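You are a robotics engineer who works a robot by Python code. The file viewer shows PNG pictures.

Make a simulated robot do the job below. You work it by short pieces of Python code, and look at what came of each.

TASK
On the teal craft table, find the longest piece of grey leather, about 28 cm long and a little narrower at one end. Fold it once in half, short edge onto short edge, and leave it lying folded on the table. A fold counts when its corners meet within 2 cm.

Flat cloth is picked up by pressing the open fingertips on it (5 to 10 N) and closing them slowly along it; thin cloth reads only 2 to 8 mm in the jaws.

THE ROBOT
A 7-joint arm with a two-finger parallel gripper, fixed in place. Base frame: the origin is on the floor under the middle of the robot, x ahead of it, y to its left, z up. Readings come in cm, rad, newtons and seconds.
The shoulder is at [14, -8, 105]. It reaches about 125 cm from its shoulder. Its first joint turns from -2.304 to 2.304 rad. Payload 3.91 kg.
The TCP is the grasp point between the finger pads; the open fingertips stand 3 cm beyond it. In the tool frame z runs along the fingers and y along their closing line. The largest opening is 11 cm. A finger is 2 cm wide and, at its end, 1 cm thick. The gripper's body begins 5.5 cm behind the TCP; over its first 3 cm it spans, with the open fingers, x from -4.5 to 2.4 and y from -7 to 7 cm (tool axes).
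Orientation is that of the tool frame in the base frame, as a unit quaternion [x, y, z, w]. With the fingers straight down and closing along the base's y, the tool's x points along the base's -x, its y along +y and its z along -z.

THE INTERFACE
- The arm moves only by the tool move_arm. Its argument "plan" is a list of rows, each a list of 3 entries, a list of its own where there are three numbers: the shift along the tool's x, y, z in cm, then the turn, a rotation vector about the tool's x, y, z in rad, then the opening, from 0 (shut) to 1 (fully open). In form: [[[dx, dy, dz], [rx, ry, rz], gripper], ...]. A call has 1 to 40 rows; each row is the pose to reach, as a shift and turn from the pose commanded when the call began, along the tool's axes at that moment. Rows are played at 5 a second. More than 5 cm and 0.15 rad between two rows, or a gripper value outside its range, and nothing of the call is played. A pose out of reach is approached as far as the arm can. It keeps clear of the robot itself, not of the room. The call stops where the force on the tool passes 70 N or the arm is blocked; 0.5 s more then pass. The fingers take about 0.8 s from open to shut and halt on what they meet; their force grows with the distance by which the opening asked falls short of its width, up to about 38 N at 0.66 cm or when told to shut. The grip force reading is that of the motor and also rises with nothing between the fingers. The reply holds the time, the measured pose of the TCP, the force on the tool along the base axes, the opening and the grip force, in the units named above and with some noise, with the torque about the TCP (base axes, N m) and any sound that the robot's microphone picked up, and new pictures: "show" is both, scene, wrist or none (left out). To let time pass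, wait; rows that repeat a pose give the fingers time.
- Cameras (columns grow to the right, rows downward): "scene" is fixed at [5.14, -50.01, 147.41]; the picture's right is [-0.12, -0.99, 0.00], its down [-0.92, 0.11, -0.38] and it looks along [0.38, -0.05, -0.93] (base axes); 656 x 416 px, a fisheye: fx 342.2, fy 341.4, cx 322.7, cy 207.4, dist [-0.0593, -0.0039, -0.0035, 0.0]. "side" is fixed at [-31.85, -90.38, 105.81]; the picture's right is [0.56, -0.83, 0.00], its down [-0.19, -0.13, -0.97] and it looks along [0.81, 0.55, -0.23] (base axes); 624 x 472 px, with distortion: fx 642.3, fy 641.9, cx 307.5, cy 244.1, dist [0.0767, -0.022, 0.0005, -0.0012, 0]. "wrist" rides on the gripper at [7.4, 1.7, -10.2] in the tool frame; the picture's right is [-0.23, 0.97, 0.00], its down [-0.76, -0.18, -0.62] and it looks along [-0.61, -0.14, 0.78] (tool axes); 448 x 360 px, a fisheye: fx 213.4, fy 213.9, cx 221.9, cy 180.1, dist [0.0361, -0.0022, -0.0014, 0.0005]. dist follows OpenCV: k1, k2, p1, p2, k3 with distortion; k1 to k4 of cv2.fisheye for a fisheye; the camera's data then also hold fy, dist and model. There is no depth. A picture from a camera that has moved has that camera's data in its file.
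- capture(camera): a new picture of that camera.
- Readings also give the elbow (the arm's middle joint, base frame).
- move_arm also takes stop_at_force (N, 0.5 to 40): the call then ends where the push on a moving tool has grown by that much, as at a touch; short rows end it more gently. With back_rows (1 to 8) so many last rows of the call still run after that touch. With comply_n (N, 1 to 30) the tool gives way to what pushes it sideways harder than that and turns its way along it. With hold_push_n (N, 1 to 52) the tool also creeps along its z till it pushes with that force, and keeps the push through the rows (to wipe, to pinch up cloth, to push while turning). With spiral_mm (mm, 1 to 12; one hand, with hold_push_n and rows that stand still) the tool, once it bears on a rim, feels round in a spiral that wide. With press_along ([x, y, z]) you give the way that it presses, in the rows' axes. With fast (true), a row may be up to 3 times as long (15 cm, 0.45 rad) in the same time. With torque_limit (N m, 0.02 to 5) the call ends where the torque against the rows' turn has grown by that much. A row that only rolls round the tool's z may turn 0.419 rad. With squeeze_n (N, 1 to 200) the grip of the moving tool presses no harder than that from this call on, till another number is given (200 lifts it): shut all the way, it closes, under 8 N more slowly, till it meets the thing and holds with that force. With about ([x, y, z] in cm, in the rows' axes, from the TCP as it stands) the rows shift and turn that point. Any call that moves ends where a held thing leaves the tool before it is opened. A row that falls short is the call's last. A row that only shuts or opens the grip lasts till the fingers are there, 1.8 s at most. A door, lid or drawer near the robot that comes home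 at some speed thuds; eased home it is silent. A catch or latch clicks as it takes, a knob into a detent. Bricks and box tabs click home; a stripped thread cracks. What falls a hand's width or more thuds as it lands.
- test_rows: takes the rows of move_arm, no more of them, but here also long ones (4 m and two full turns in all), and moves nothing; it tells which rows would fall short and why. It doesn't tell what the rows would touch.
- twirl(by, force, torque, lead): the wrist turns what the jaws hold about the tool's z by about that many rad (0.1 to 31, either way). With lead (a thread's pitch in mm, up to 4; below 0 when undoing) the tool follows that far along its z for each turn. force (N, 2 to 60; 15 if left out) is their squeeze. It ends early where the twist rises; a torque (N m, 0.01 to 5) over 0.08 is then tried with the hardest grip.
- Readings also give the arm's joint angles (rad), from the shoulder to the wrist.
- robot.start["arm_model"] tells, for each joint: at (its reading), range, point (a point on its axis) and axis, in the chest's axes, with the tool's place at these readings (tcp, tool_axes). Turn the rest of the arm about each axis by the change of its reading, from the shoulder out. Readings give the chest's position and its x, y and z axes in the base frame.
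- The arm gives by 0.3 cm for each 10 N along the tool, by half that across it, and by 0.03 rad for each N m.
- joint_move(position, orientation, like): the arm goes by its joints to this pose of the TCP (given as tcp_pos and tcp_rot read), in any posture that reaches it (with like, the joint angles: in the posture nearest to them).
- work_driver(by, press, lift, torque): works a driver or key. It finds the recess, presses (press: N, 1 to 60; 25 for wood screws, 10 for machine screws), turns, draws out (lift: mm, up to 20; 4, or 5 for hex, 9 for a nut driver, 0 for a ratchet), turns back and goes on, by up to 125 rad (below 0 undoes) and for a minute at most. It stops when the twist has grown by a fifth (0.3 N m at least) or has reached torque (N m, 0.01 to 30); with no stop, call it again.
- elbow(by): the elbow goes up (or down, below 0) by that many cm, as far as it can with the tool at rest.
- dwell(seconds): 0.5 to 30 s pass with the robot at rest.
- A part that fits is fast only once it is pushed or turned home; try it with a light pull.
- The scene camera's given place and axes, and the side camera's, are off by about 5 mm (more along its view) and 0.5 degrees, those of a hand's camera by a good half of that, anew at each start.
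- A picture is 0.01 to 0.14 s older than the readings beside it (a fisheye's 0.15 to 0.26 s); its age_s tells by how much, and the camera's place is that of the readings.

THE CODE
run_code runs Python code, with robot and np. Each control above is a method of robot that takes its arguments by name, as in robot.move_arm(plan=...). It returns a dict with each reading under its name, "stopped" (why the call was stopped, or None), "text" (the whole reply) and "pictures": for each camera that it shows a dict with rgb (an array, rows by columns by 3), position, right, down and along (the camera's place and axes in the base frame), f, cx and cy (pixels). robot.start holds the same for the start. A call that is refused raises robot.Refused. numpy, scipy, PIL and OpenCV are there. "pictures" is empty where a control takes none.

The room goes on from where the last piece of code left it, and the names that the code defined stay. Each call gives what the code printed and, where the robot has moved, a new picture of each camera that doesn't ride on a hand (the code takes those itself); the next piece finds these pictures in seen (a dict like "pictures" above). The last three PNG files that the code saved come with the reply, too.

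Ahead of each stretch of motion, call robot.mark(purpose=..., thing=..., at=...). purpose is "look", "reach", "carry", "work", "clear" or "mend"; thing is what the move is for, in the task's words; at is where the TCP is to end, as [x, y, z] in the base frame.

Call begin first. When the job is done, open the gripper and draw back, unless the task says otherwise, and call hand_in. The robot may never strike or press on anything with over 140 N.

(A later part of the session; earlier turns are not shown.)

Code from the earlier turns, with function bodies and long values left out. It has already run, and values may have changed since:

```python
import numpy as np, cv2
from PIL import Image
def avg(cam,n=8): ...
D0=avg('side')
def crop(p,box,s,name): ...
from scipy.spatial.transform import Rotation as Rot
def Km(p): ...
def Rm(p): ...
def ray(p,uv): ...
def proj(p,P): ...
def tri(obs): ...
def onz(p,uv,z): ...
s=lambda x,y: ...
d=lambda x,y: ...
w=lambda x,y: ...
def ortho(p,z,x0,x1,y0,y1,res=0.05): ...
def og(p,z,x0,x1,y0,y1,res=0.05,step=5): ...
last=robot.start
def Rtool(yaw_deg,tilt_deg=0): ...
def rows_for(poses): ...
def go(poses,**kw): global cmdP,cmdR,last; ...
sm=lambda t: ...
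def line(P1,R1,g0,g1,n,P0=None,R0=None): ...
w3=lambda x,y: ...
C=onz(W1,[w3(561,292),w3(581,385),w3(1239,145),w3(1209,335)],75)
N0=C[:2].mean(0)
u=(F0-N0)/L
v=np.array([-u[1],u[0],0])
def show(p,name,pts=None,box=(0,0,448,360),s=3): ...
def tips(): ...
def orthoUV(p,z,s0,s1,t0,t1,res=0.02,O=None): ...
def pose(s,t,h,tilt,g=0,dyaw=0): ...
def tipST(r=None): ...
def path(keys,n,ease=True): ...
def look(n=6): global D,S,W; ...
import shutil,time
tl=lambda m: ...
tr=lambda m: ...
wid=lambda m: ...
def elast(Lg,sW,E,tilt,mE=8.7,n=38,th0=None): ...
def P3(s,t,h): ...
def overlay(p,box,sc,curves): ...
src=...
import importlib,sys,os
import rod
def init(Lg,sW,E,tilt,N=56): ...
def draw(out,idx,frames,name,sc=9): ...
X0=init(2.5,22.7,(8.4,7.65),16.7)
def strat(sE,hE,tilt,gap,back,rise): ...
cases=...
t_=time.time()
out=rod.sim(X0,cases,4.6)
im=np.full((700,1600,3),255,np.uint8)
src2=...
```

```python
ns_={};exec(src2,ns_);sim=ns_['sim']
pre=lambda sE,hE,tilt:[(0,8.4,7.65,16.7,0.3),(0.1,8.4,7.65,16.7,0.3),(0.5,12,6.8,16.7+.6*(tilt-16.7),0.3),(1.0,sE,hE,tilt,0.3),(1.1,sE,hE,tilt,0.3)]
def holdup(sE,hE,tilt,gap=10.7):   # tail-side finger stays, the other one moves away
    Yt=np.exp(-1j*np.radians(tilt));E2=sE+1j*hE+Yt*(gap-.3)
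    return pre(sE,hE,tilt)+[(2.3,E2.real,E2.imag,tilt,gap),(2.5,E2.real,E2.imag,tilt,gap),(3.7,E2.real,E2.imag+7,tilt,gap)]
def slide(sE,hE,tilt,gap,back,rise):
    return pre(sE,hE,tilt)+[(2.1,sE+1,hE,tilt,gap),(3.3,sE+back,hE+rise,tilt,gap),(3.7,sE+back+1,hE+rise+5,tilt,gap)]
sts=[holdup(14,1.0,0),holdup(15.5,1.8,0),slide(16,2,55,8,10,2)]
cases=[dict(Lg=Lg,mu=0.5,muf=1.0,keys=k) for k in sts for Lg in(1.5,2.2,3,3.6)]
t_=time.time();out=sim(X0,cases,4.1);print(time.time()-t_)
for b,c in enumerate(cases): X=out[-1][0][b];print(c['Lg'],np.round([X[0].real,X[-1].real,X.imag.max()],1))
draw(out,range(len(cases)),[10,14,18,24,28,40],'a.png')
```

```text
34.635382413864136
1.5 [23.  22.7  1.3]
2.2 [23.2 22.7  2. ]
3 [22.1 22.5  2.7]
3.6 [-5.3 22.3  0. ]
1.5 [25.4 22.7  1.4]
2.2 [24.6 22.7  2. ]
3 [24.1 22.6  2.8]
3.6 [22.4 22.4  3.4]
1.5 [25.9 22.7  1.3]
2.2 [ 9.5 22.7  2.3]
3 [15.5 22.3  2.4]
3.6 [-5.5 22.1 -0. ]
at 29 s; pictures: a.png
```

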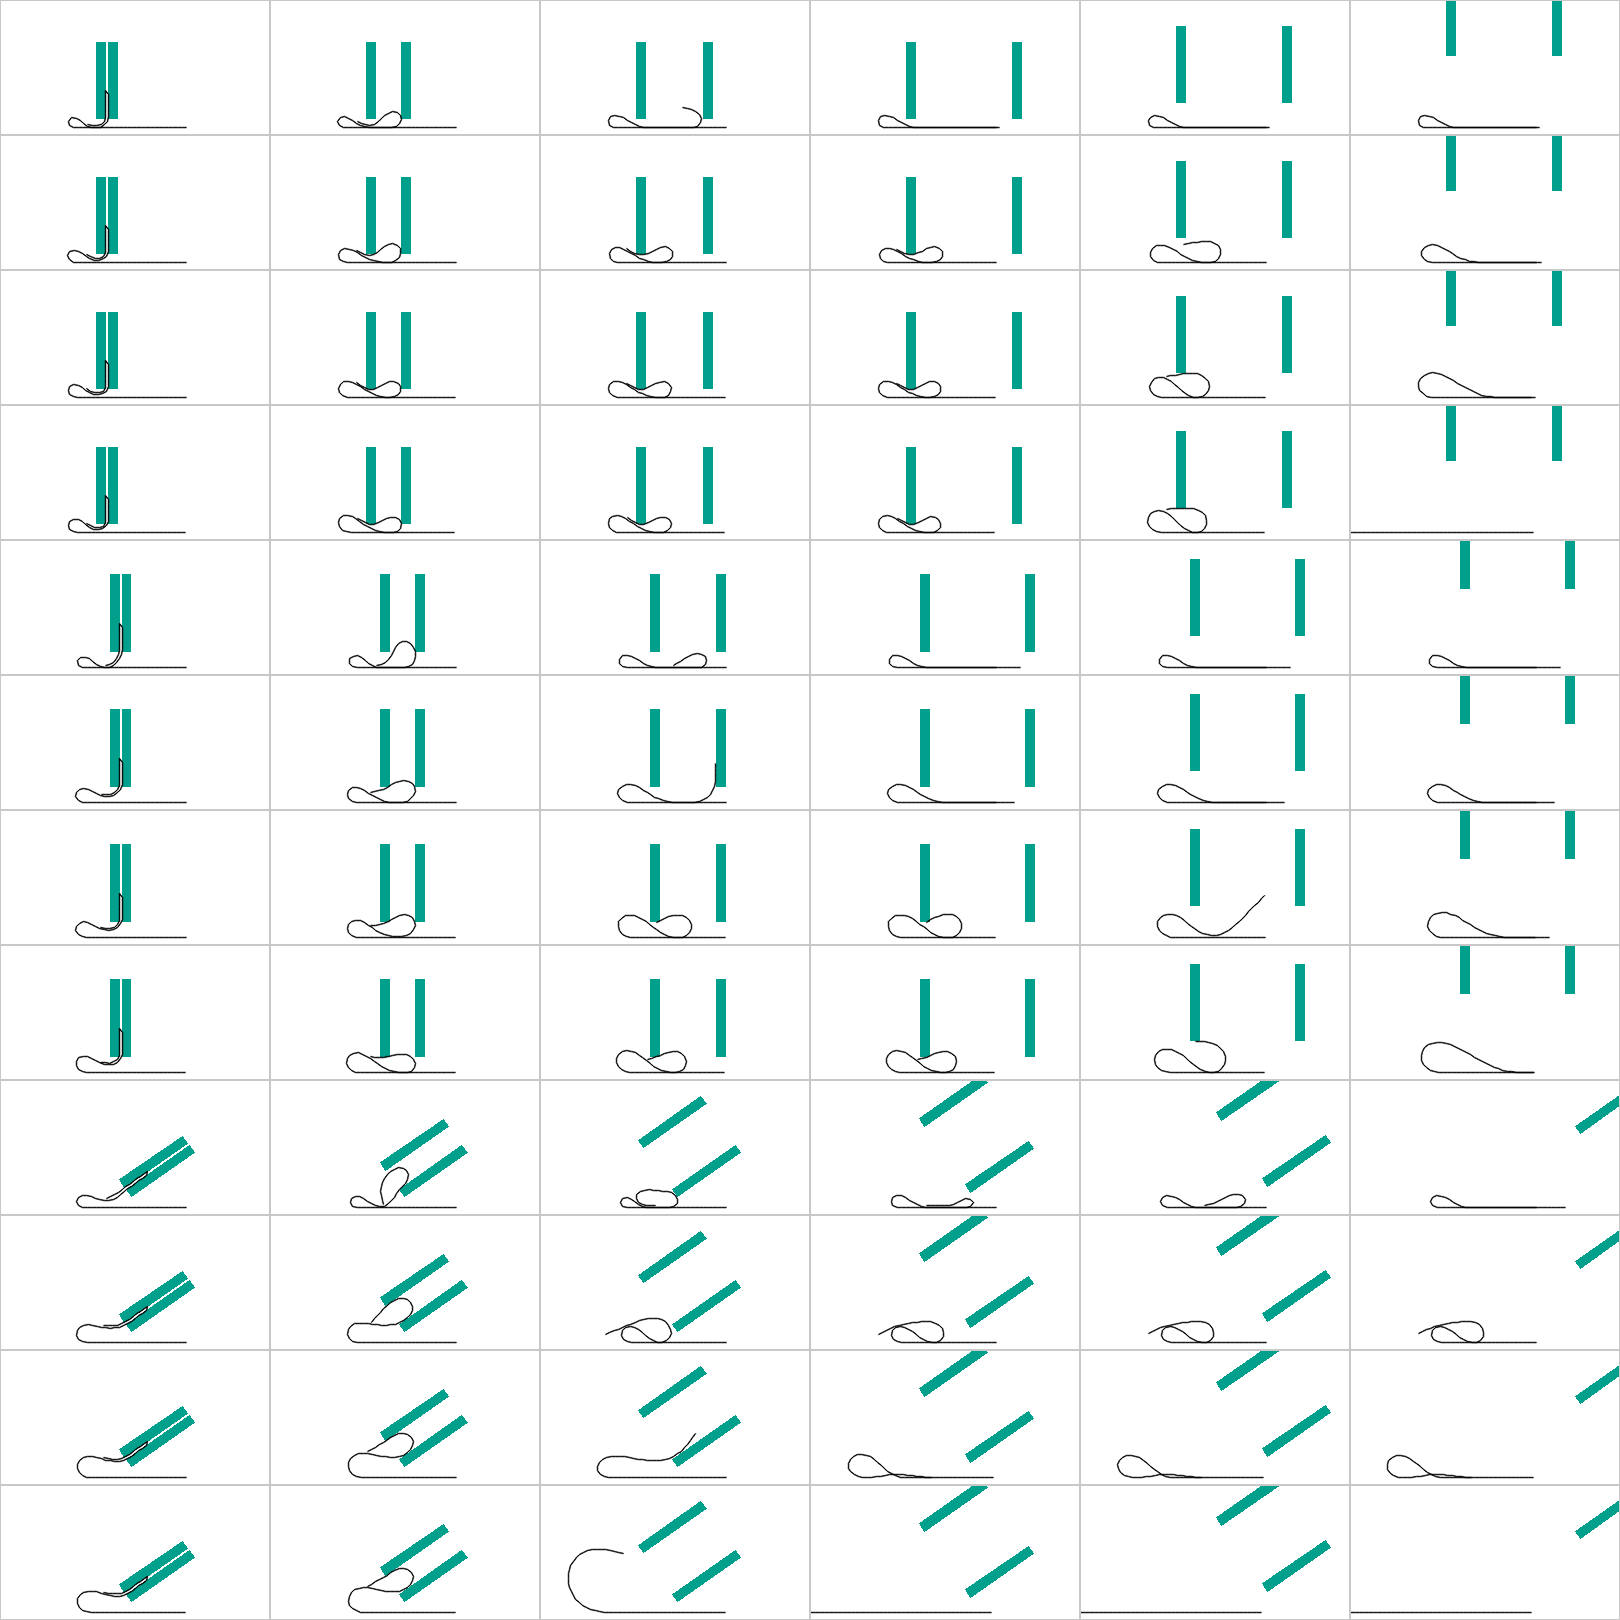

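```python
cmdP=np.array(last['tcp_pos'],float);cmdR=Rot.from_quat(last['tcp_rot'])
a=tipST()
poses=path([(a[0],a[1],a[2],a[3]),(10.5,0.35,7.4,17),(12.7,0.48,6.2,13),(14.2,0.55,4.3,7)],9)
robot.mark(purpose="work",thing="fold the grey leather: bring its narrow end over the wide half",at=poses[-1][0].round(1).tolist())
go(poses);print(tipST());look()
```

```text
time_s: 31.6
tcp_pos: [54.33, -47.67, 82.23]
tcp_rot: [0.794, 0.605, -0.037, -0.054]
contact_force: [-0.1, 0.4, 0.1]
ft_torque: [0.05, 0.0, -0.02]
gripper_width: 0.24
gripper_force: 38.3
joint angles: [0.377, 0.67, -0.456, 2.114, 0.415, 0.571, 0.71]
elbow: [47.46, -23.19, 144.86]
joints allow a turn about the tool's z of: [2.967, -5.061]
chest position: [14.02, 0.01, 104.93]
chest axes: [[1.0, -0.0002, -0.0001], [0.0002, 1.0, 0.0001], [0.0001, -0.0001, 1.0]]
[14.39  0.62  4.26  7.49 -0.03]
at 32 s; pictures: scene, side, b.png, c.png, a.png
```

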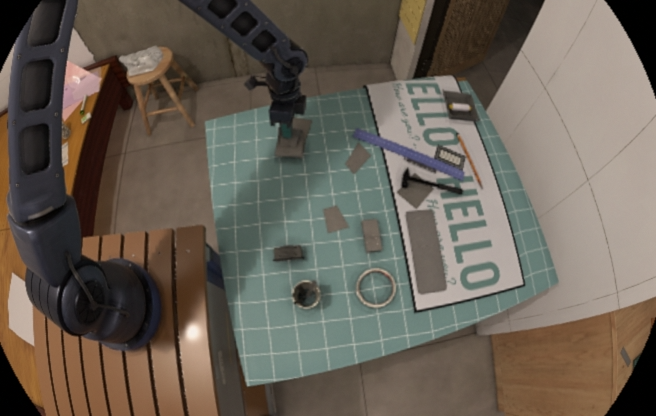

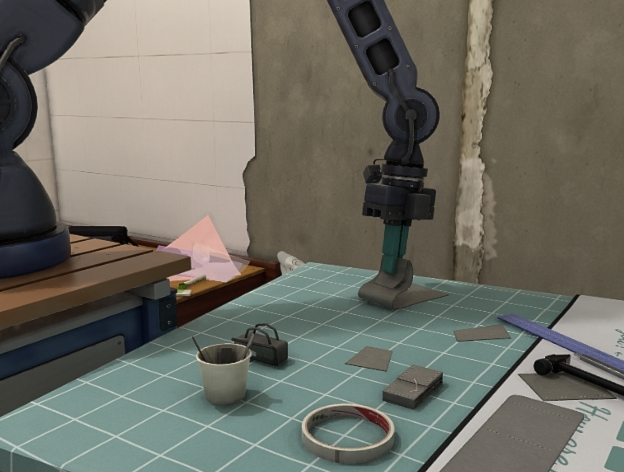

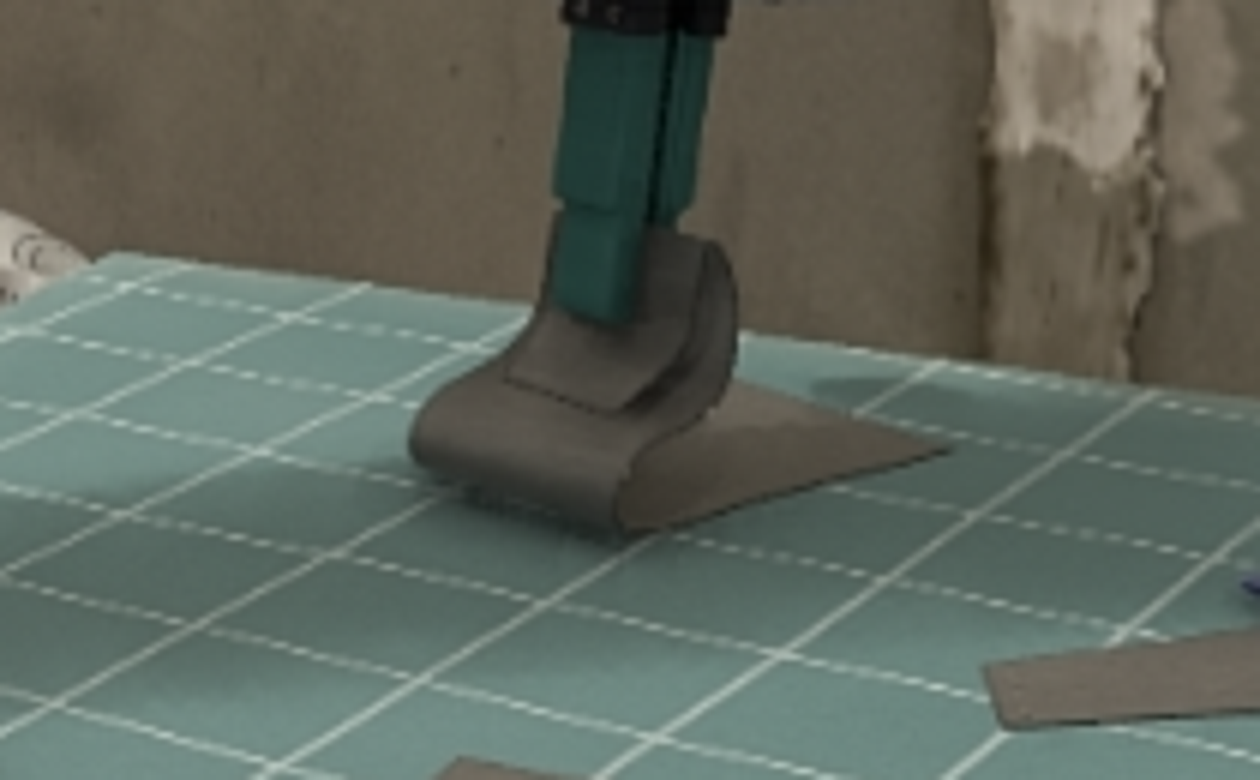

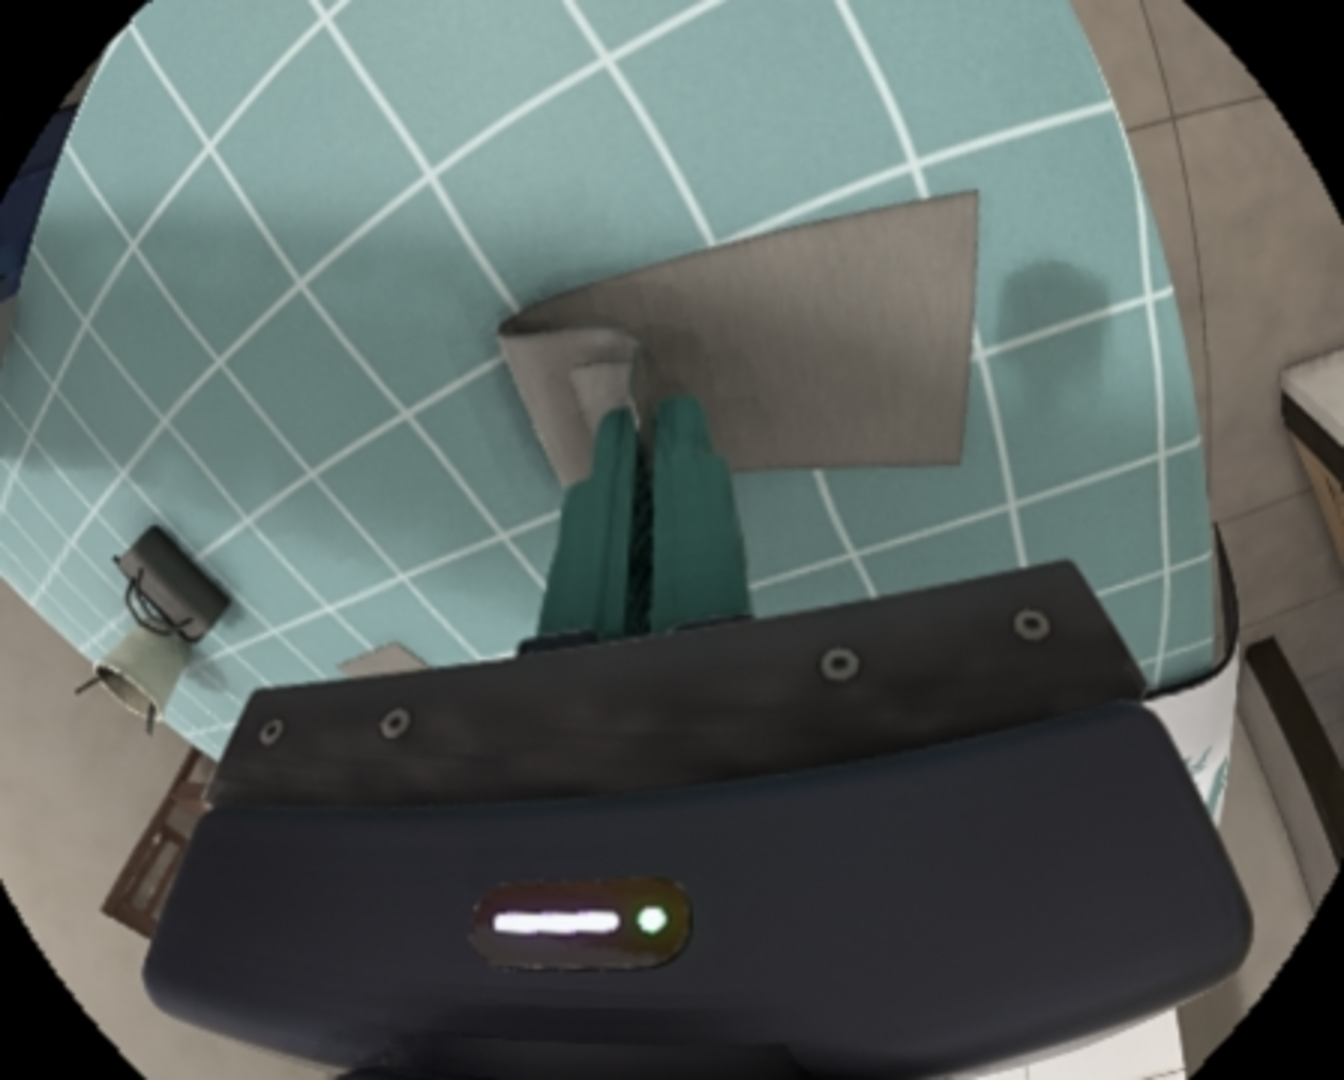

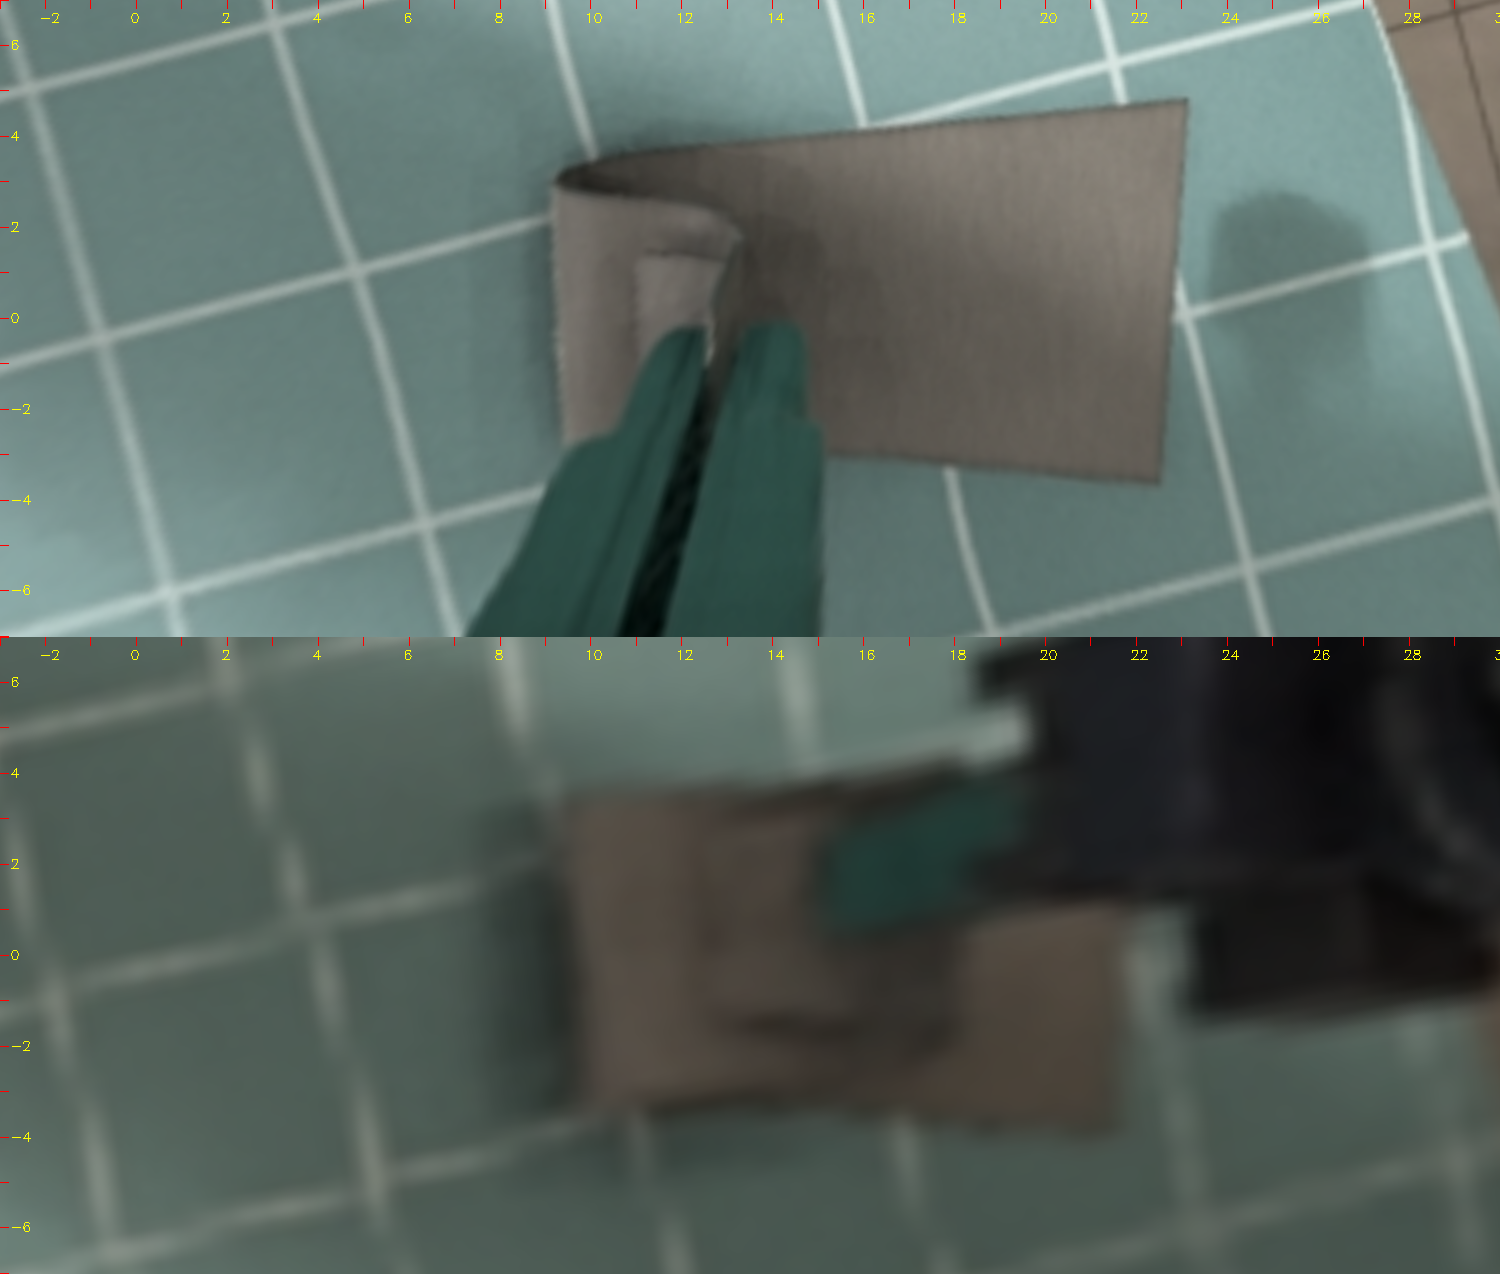

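```python
from scipy.optimize import least_squares
# refine the side camera from the corners measured by the wrist camera and the fingertips
obsP=np.vstack([C+[0,0,0.1],[N0+23.0*u+4.75*v+[0,0,.1],N0+22.4*u-3.65*v+[0,0,.1]]])
b6=lambda x,y:(290+(x+.5)/6-.5,220+(y+.5)/6-.5)
obsU=np.array([d(192,309),d(255,340),d(645,151),d(803,200),b6(716,373),b6(952,451)])
def adj(p,x):
    q=dict(p);R=Rot.from_rotvec(x[:3])
    for k in('right','down','along'): q[k]=R.apply(p[k])
    q['position']=p['position']+x[3:];return q
r=least_squares(lambda x:np.r_[(proj(adj(D0,x),obsP)-obsU).ravel()/0.7,x[:3]/0.009,x[3:]/0.5],np.zeros(6));xD=r.x;print(xD.round(4),r.fun[:12].round(1))
cur=[]
for Lg,c in((1.6,(255,0,0)),(2.2,(255,255,0)),(3.0,(0,0,255))):
    x,z,m,th=elast(Lg,22.75,(14.5,4.25),7.5);off=0.55
    cur+=[(P3(x,tl(m)+off,z),c),(P3(x,tr(m)+off,z),c)]
Image.fromarray(overlay(W,(150,50,340,180),7,cur)).save('a.png')
Image.fromarray(overlay(adj(D,xD),(345,245,455,320),12,cur)).save('b.png')
```

```text
[0.0015 0.004  0.0029 0.4602 0.1901 0.0719] [ 0.4 -0.1  0.1 -0.4 -0.1  0.2 -0.4 -0.2  0.5  0.7 -0.6 -0.1]
at 32 s; pictures: a.png, b.png
```

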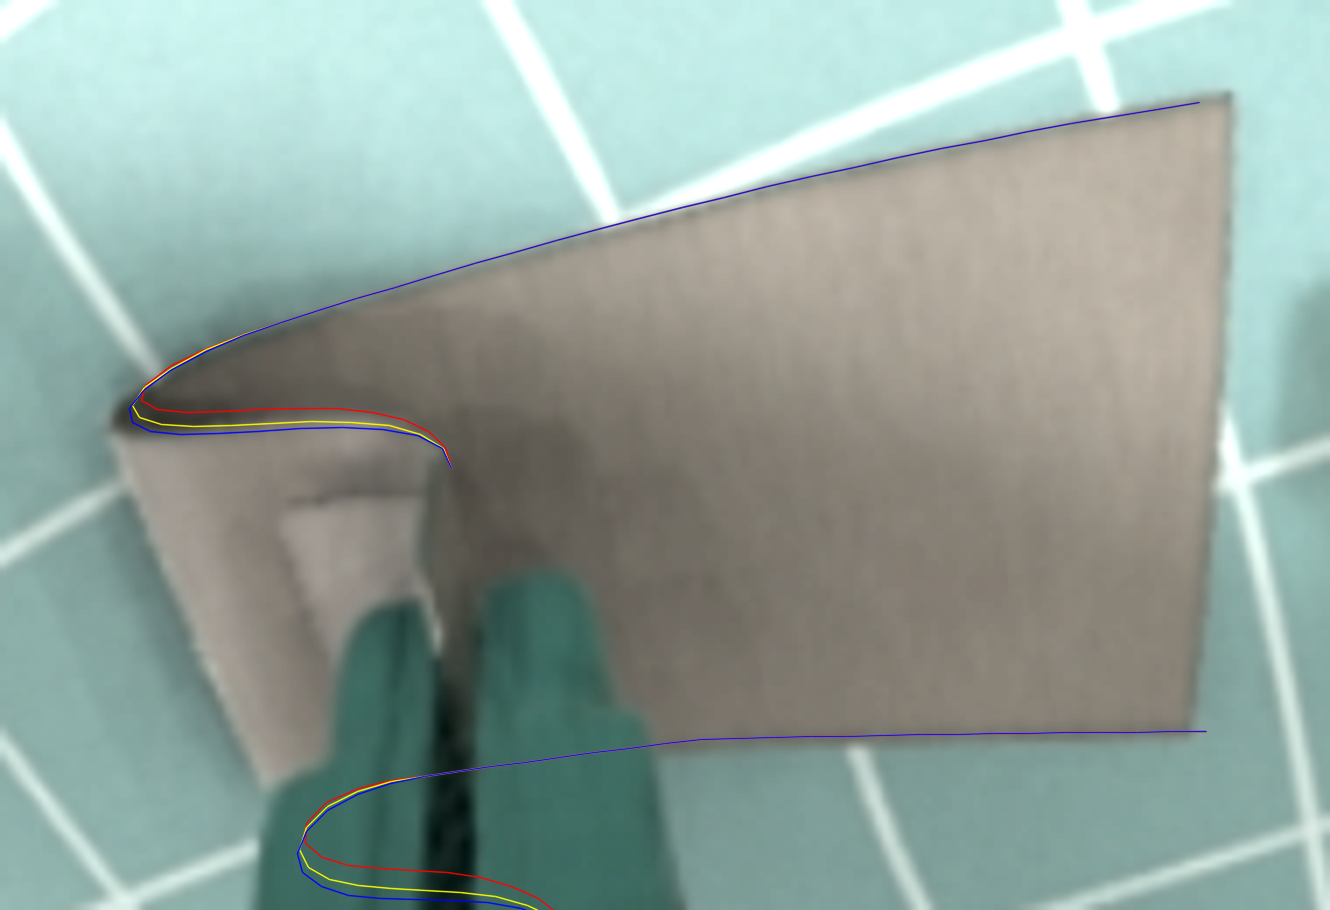

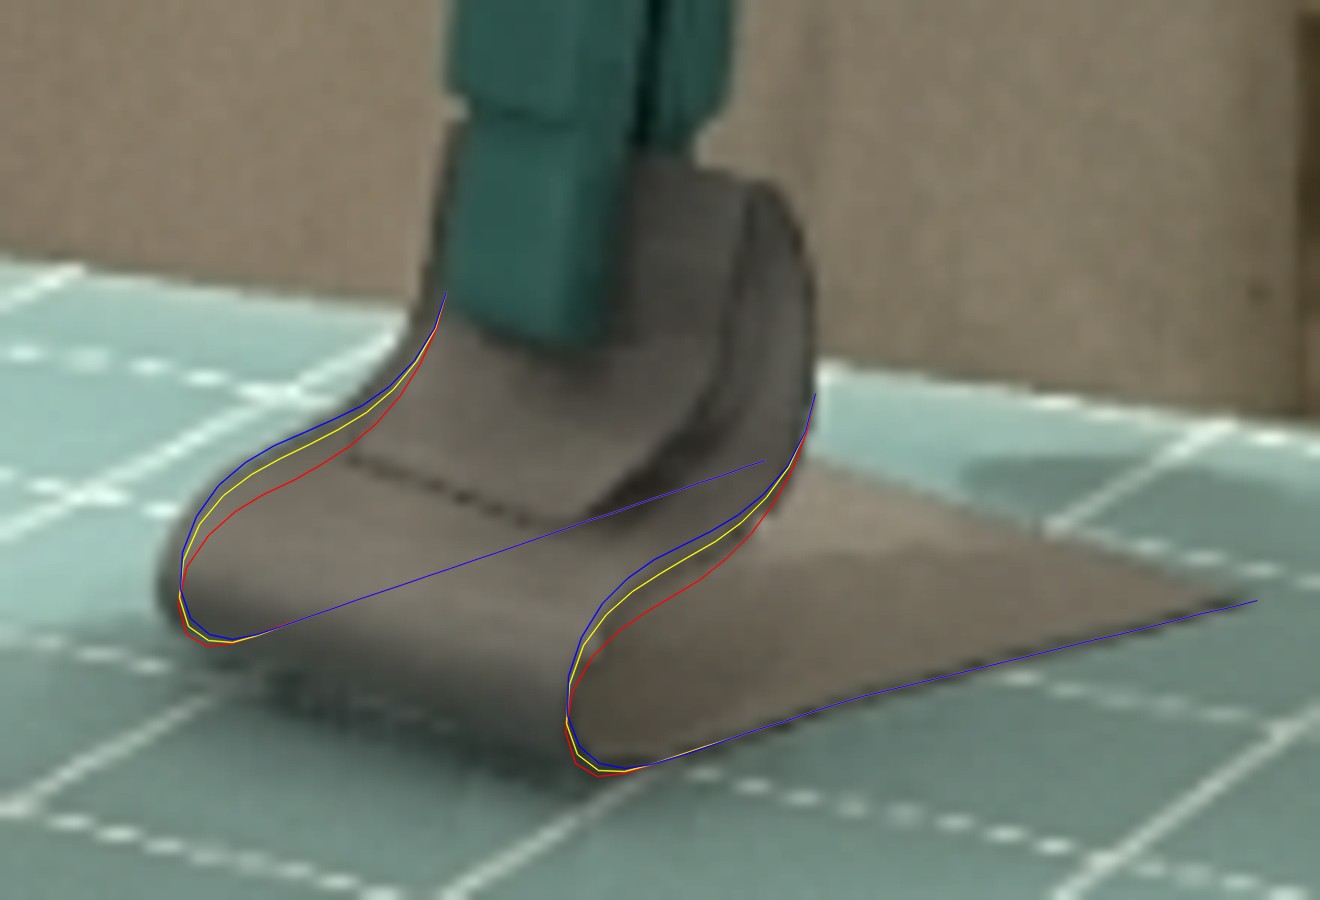

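```python
X1=init(2.4,22.75,(14.5,4.25),7.5)
def holdup2(sE,hE,gap=10.7):
    return [(0,14.5,4.25,7.5,.3),(0.1,14.5,4.25,7.5,.3),(0.7,sE,hE,0,.3),(0.8,sE,hE,0,.3),(2.0,sE+gap-.3,hE,0,gap),(2.1,sE+gap-.3,hE,0,gap),(3.5,sE+gap-.3,hE+5.5,0,gap)]
cases=[dict(Lg=Lg,mu=mu,muf=0.8,keys=holdup2(14,h),h=h) for h in(0.6,1.1,1.6) for Lg in(1.9,2.3,2.8) for mu in(0.3,0.7)]
for dm in(3,12):
    t_=time.time();out=sim(X1,cases,3.9,damp=dm);print('damp',dm,time.time()-t_)
    for b,c in enumerate(cases): X=out[-1][0][b];print(c['h'],c['Lg'],c['mu'],np.round([X[0].real-X[-1].real,X[-1].real,X.imag.max()],1))
draw(out,range(0,len(cases),2),[7,12,20,26,30,38],'a.png')
```

```text
damp 3 34.780818939208984
0.6 1.9 0.3 [ 0.6 22.7  1.7]
0.6 1.9 0.7 [ 0.1 22.8  1.7]
0.6 2.3 0.3 [ 0.7 22.7  2.1]
0.6 2.3 0.7 [ 0.5 22.7  2.1]
0.6 2.8 0.3 [-1.  22.7  2.5]
0.6 2.8 0.7 [-0.2 22.7  2.5]
1.1 1.9 0.3 [ 0.3 22.7  1.7]
1.1 1.9 0.7 [ 0.  22.8  1.7]
1.1 2.3 0.3 [ 0.5 22.7  2.1]
1.1 2.3 0.7 [ 0.4 22.7  2.1]
1.1 2.8 0.3 [-1.  22.7  2.6]
1.1 2.8 0.7 [-0.3 22.7  2.5]
1.6 1.9 0.3 [-0.  22.7  1.7]
1.6 1.9 0.7 [ 0.  22.8  1.7]
1.6 2.3 0.3 [-0.9 22.7  2.1]
1.6 2.3 0.7 [-0.4 22.7  2.1]
1.6 2.8 0.3 [-1.1 22.7  2.6]
1.6 2.8 0.7 [-0.4 22.7  2.5]
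damp 12 39.301788330078125
0.6 1.9 0.3 [ 0.3 22.7  1.7]
0.6 1.9 0.7 [ 0.1 22.8  1.7]
0.6 2.3 0.3 [ 0.3 22.7  2.1]
0.6 2.3 0.7 [ 0.2 22.7  2.1]
0.6 2.8 0.3 [-0.8 22.7  2.6]
0.6 2.8 0.7 [-0.1 22.7  2.6]
1.1 1.9 0.3 [ 0.2 22.7  1.7]
1.1 1.9 0.7 [ 0.1 22.8  1.7]
1.1 2.3 0.3 [ 0.2 22.7  2.1]
1.1 2.3 0.7 [ 0.1 22.7  2.1]
1.1 2.8 0.3 [-0.7 22.7  2.6]
1.1 2.8 0.7 [-0.  22.7  2.6]
1.6 1.9 0.3 [ 0.1 22.7  1.7]
1.6 1.9 0.7 [ 0.1 22.8  1.7]
1.6 2.3 0.3 [ 0.2 22.7  2.1]
1.6 2.3 0.7 [-0.  22.7  2.1]
1.6 2.8 0.3 [-0.6 22.7  2.5]
1.6 2.8 0.7 [-0.2 22.7  2.5]
at 32 s; pictures: a.png
```

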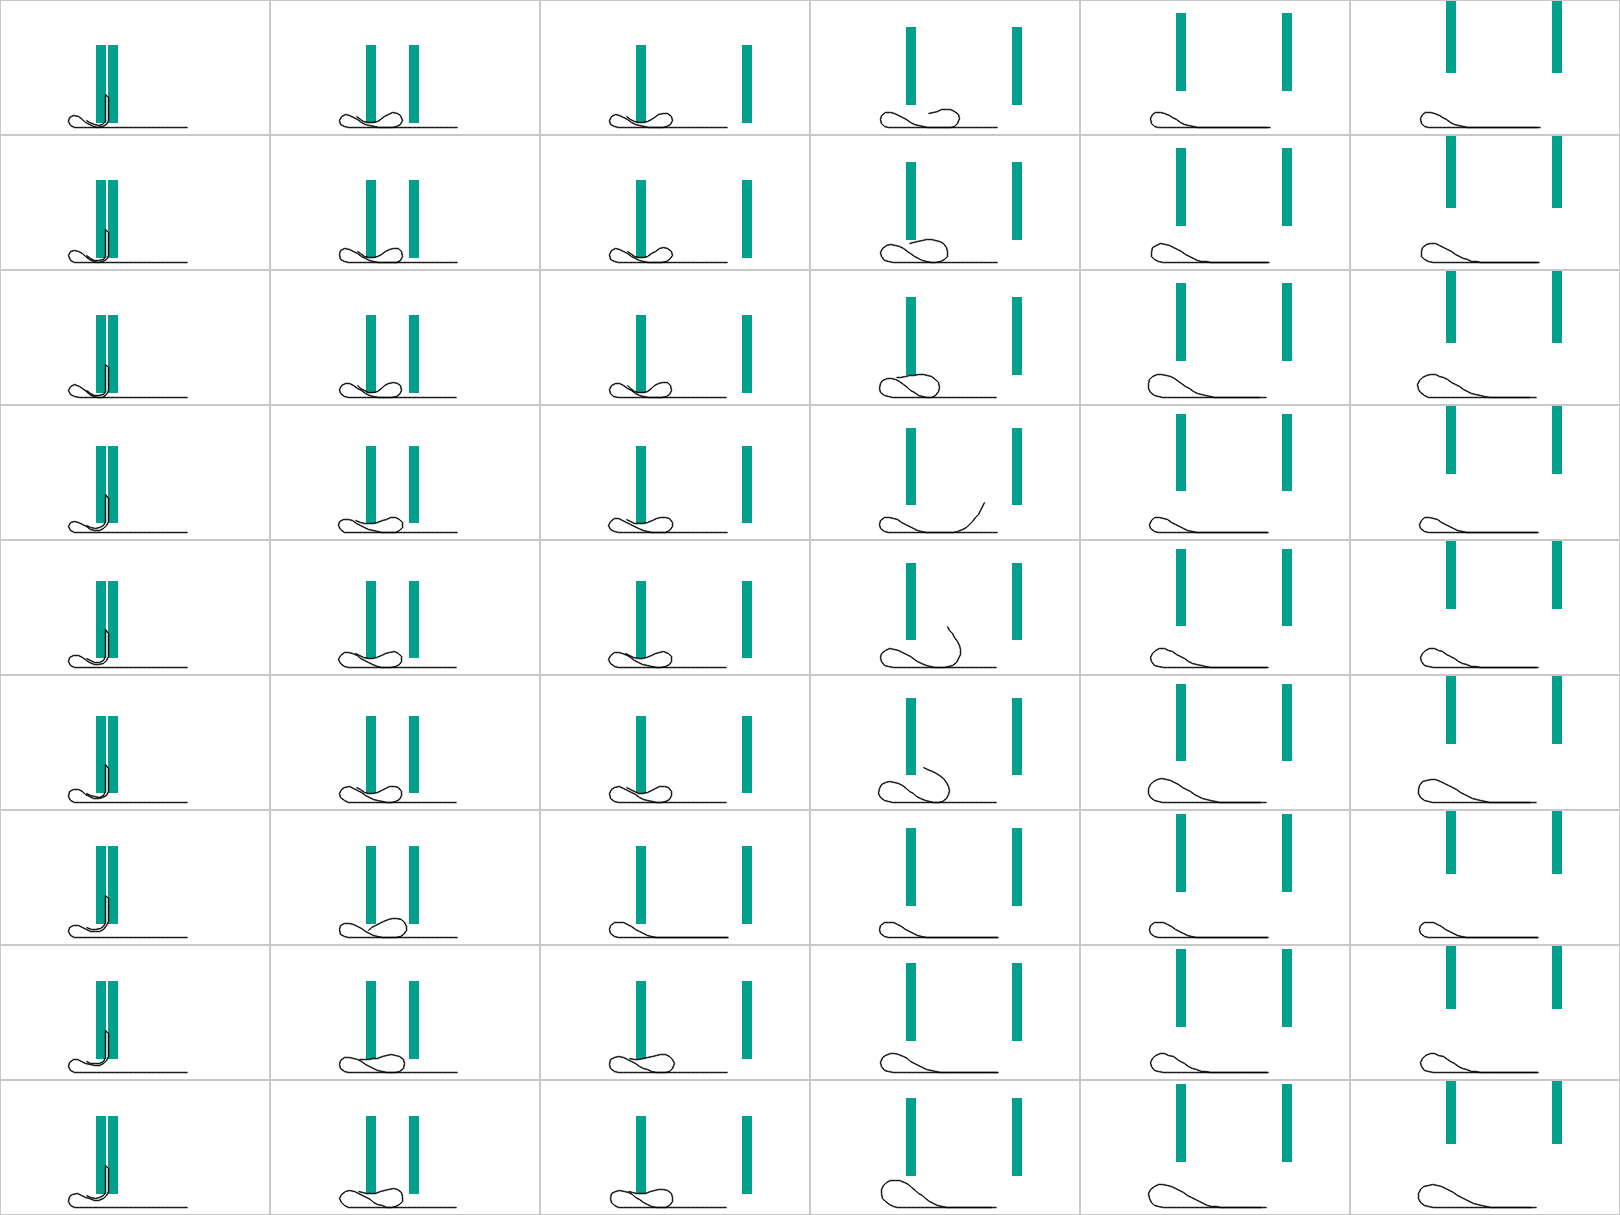

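```python
poses=path([(14.2,0.55,4.3,7,0,0),(14.1,0.47,2.6,3,0,0.6),(14.0,0.42,1.15,0,0,1.0)],6)
robot.mark(purpose="work",thing="fold the grey leather: lay its narrow half on the wide half",at=poses[-1][0].round(1).tolist())
go(poses);print(tipST());look()
```

```text
time_s: 33.3
tcp_pos: [53.8, -47.56, 79.05]
tcp_rot: [0.79, 0.613, 0.0, -0.004]
contact_force: [0.6, 0.5, 0.4]
ft_torque: [0.0, 0.03, 0.04]
gripper_width: 0.24
gripper_force: 38.3
joint angles: [0.525, 0.67, -0.304, 2.169, 0.529, 0.377, 0.559]
elbow: [45.49, -27.79, 144.85]
joints allow a turn about the tool's z of: [2.967, -5.061]
chest position: [14.01, 0.01, 104.93]
chest axes: [[1.0, -0.0002, 0.0], [0.0002, 1.0, 0.0001], [0.0, -0.0001, 1.0]]
[14.22  0.58  1.05  0.37  1.  ]
at 33 s; pictures: scene, side, b.png, c.png, a.png
```

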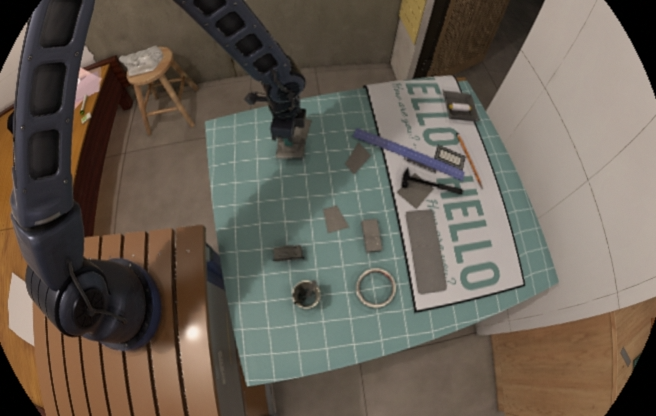

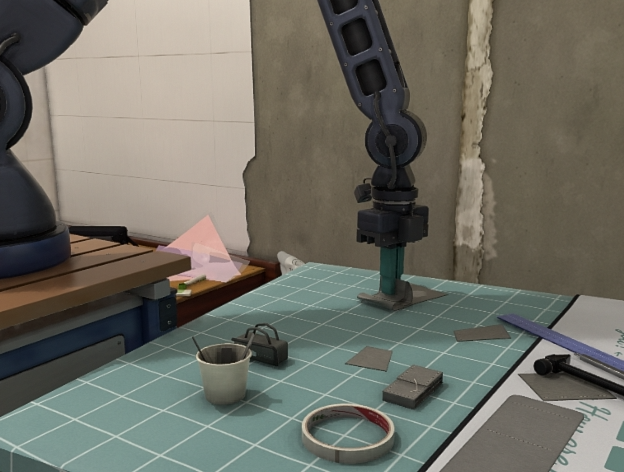

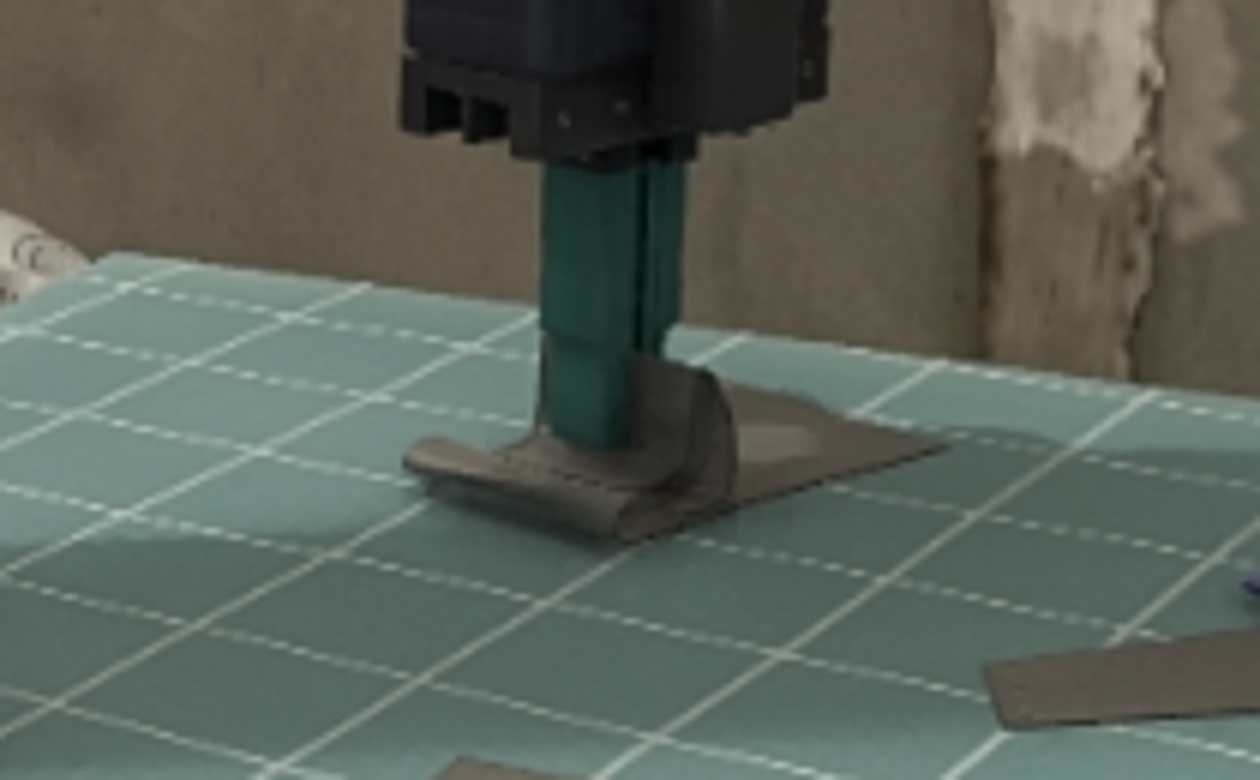

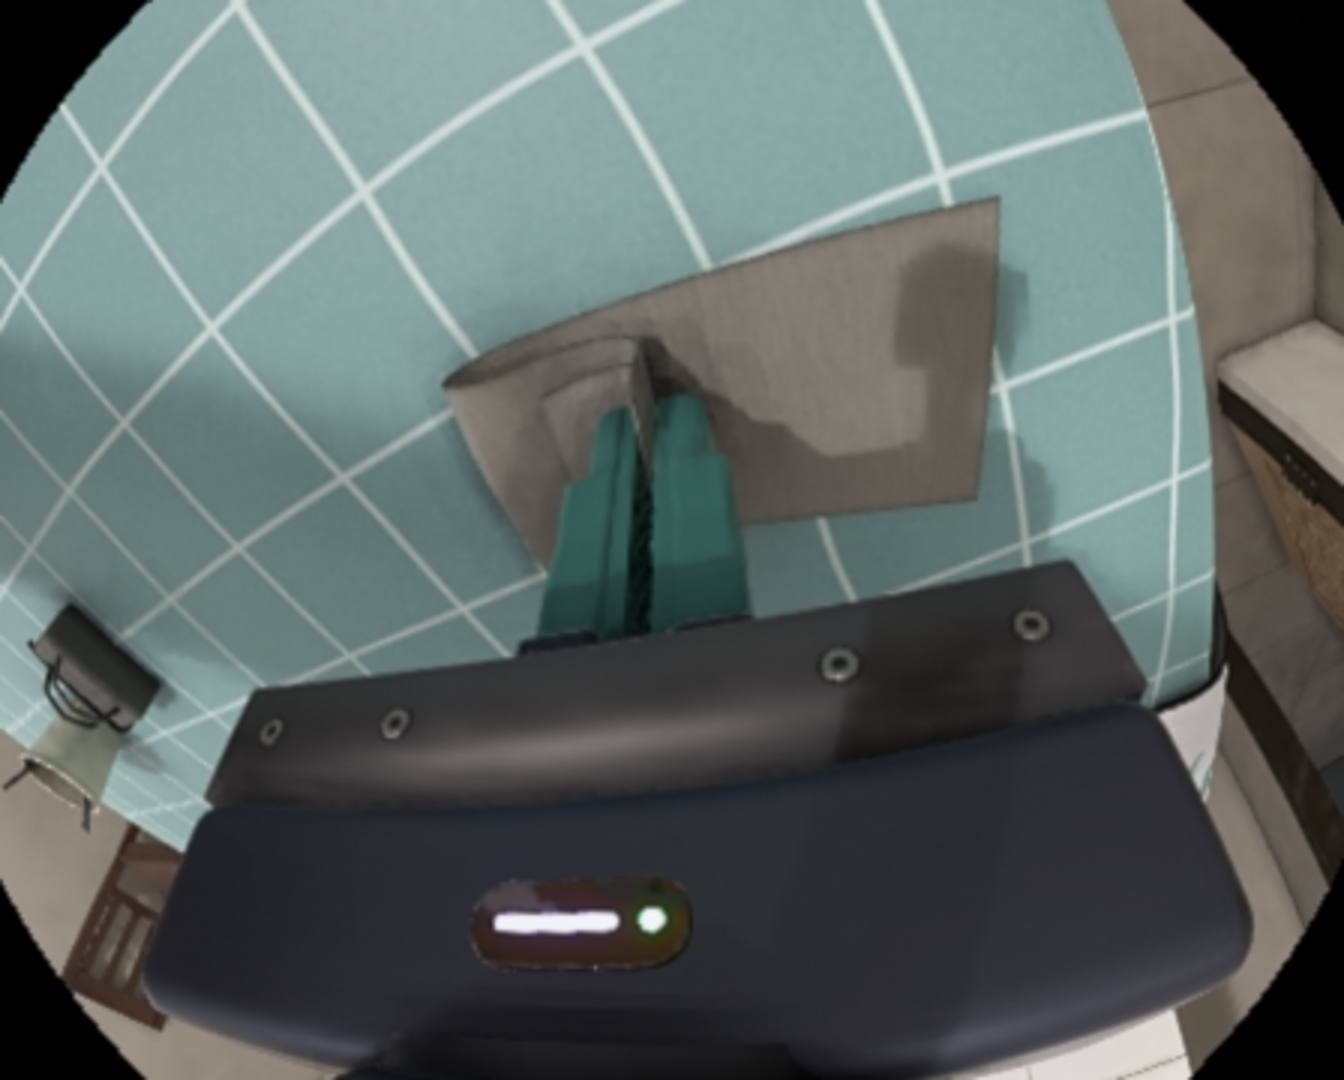

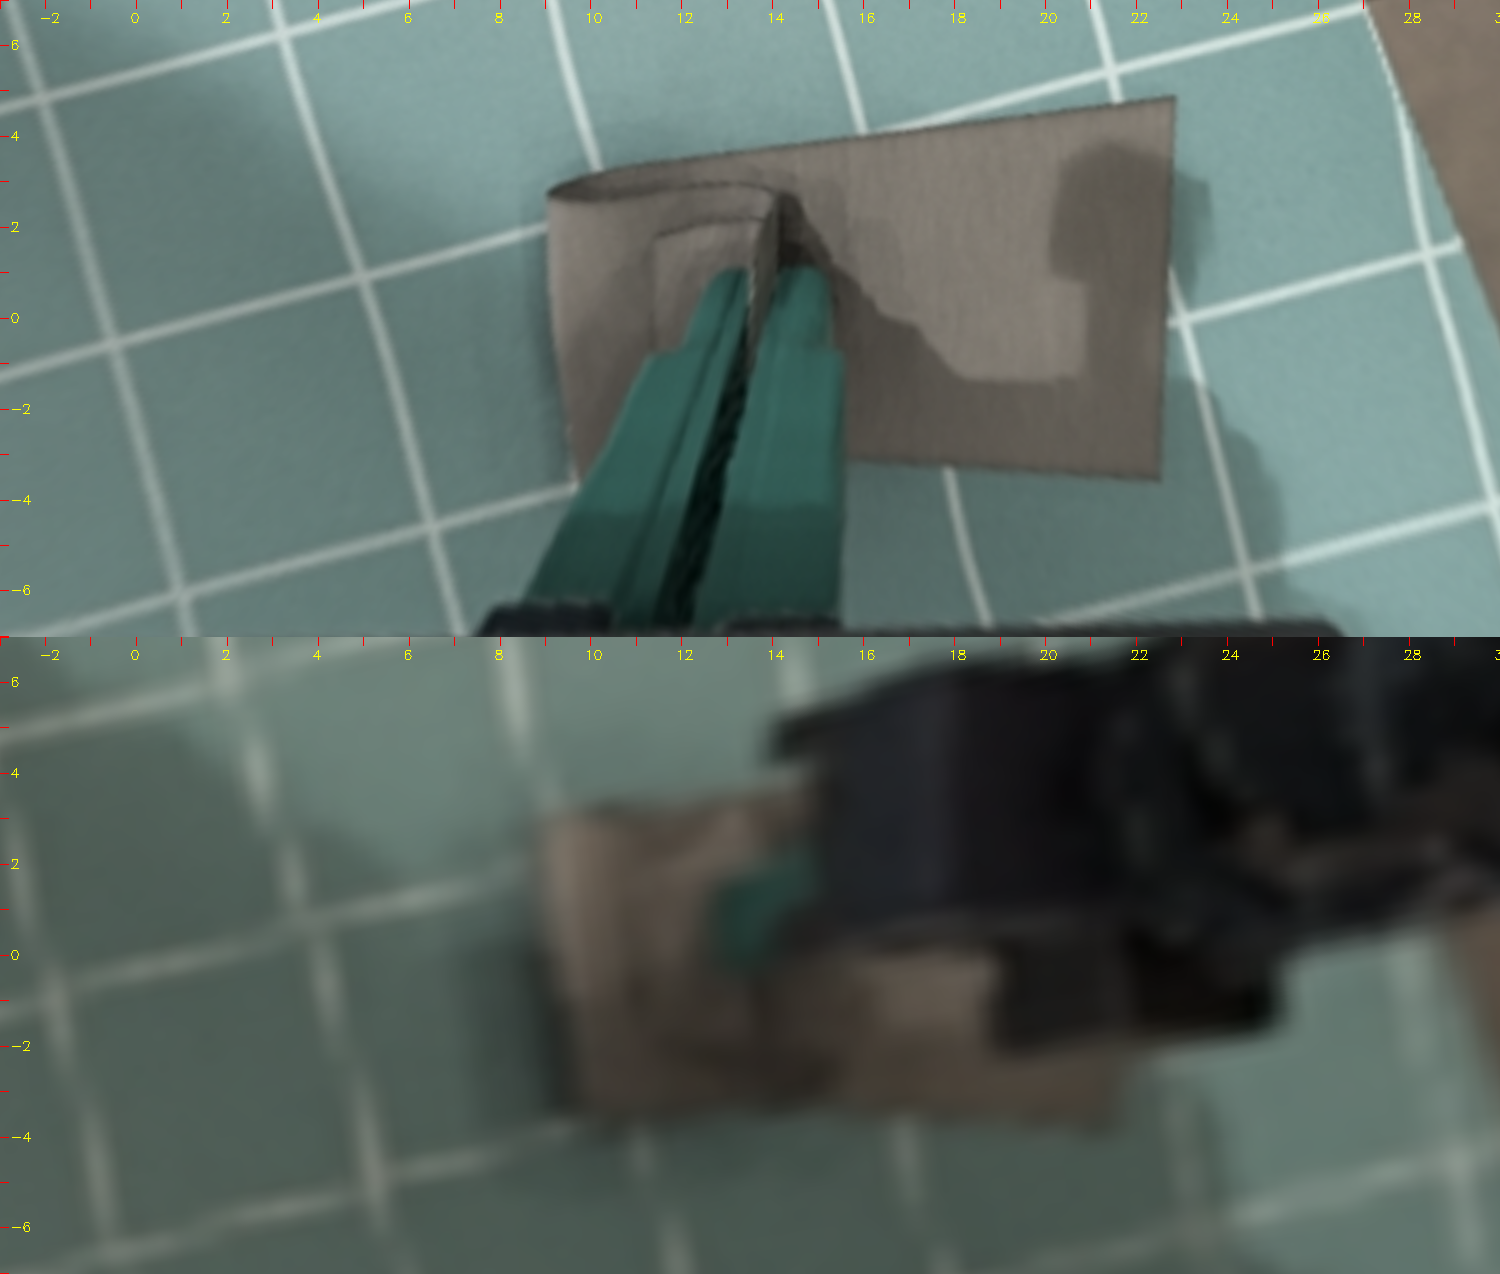

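```python
Wa,Da,Sa=W,D,S
poses=path([(14.0,0.42,1.15,0,0,1.0),(13.9,0.22,1.35,0,0,-1.2),(13.8,0.02,1.25,0,0,-3.5)],5)
robot.mark(purpose="work",thing="fold the grey leather: square its narrow half on the wide half",at=poses[-1][0].round(1).tolist())
go(poses);print(tipST());look(10)
```

```text
time_s: 34.7
tcp_pos: [53.47, -48.02, 79.05]
tcp_rot: [0.813, 0.582, 0.0, -0.006]
contact_force: [0.9, 0.8, 1.3]
ft_torque: [0.02, -0.01, 0.01]
gripper_width: 0.24
gripper_force: 37.8
joint angles: [0.517, 0.675, -0.323, 2.168, 0.552, 0.389, 0.607]
elbow: [45.33, -27.41, 144.51]
joints allow a turn about the tool's z of: [2.967, -5.236]
chest position: [14.02, 0.01, 104.93]
chest axes: [[1.0, -0.0002, -0.0001], [0.0002, 1.0, 0.0001], [0.0001, -0.0001, 1.0]]
[14.02  0.06  1.05  0.53 -3.42]
at 35 s; pictures: scene, side, b.png, c.png, a.png
```

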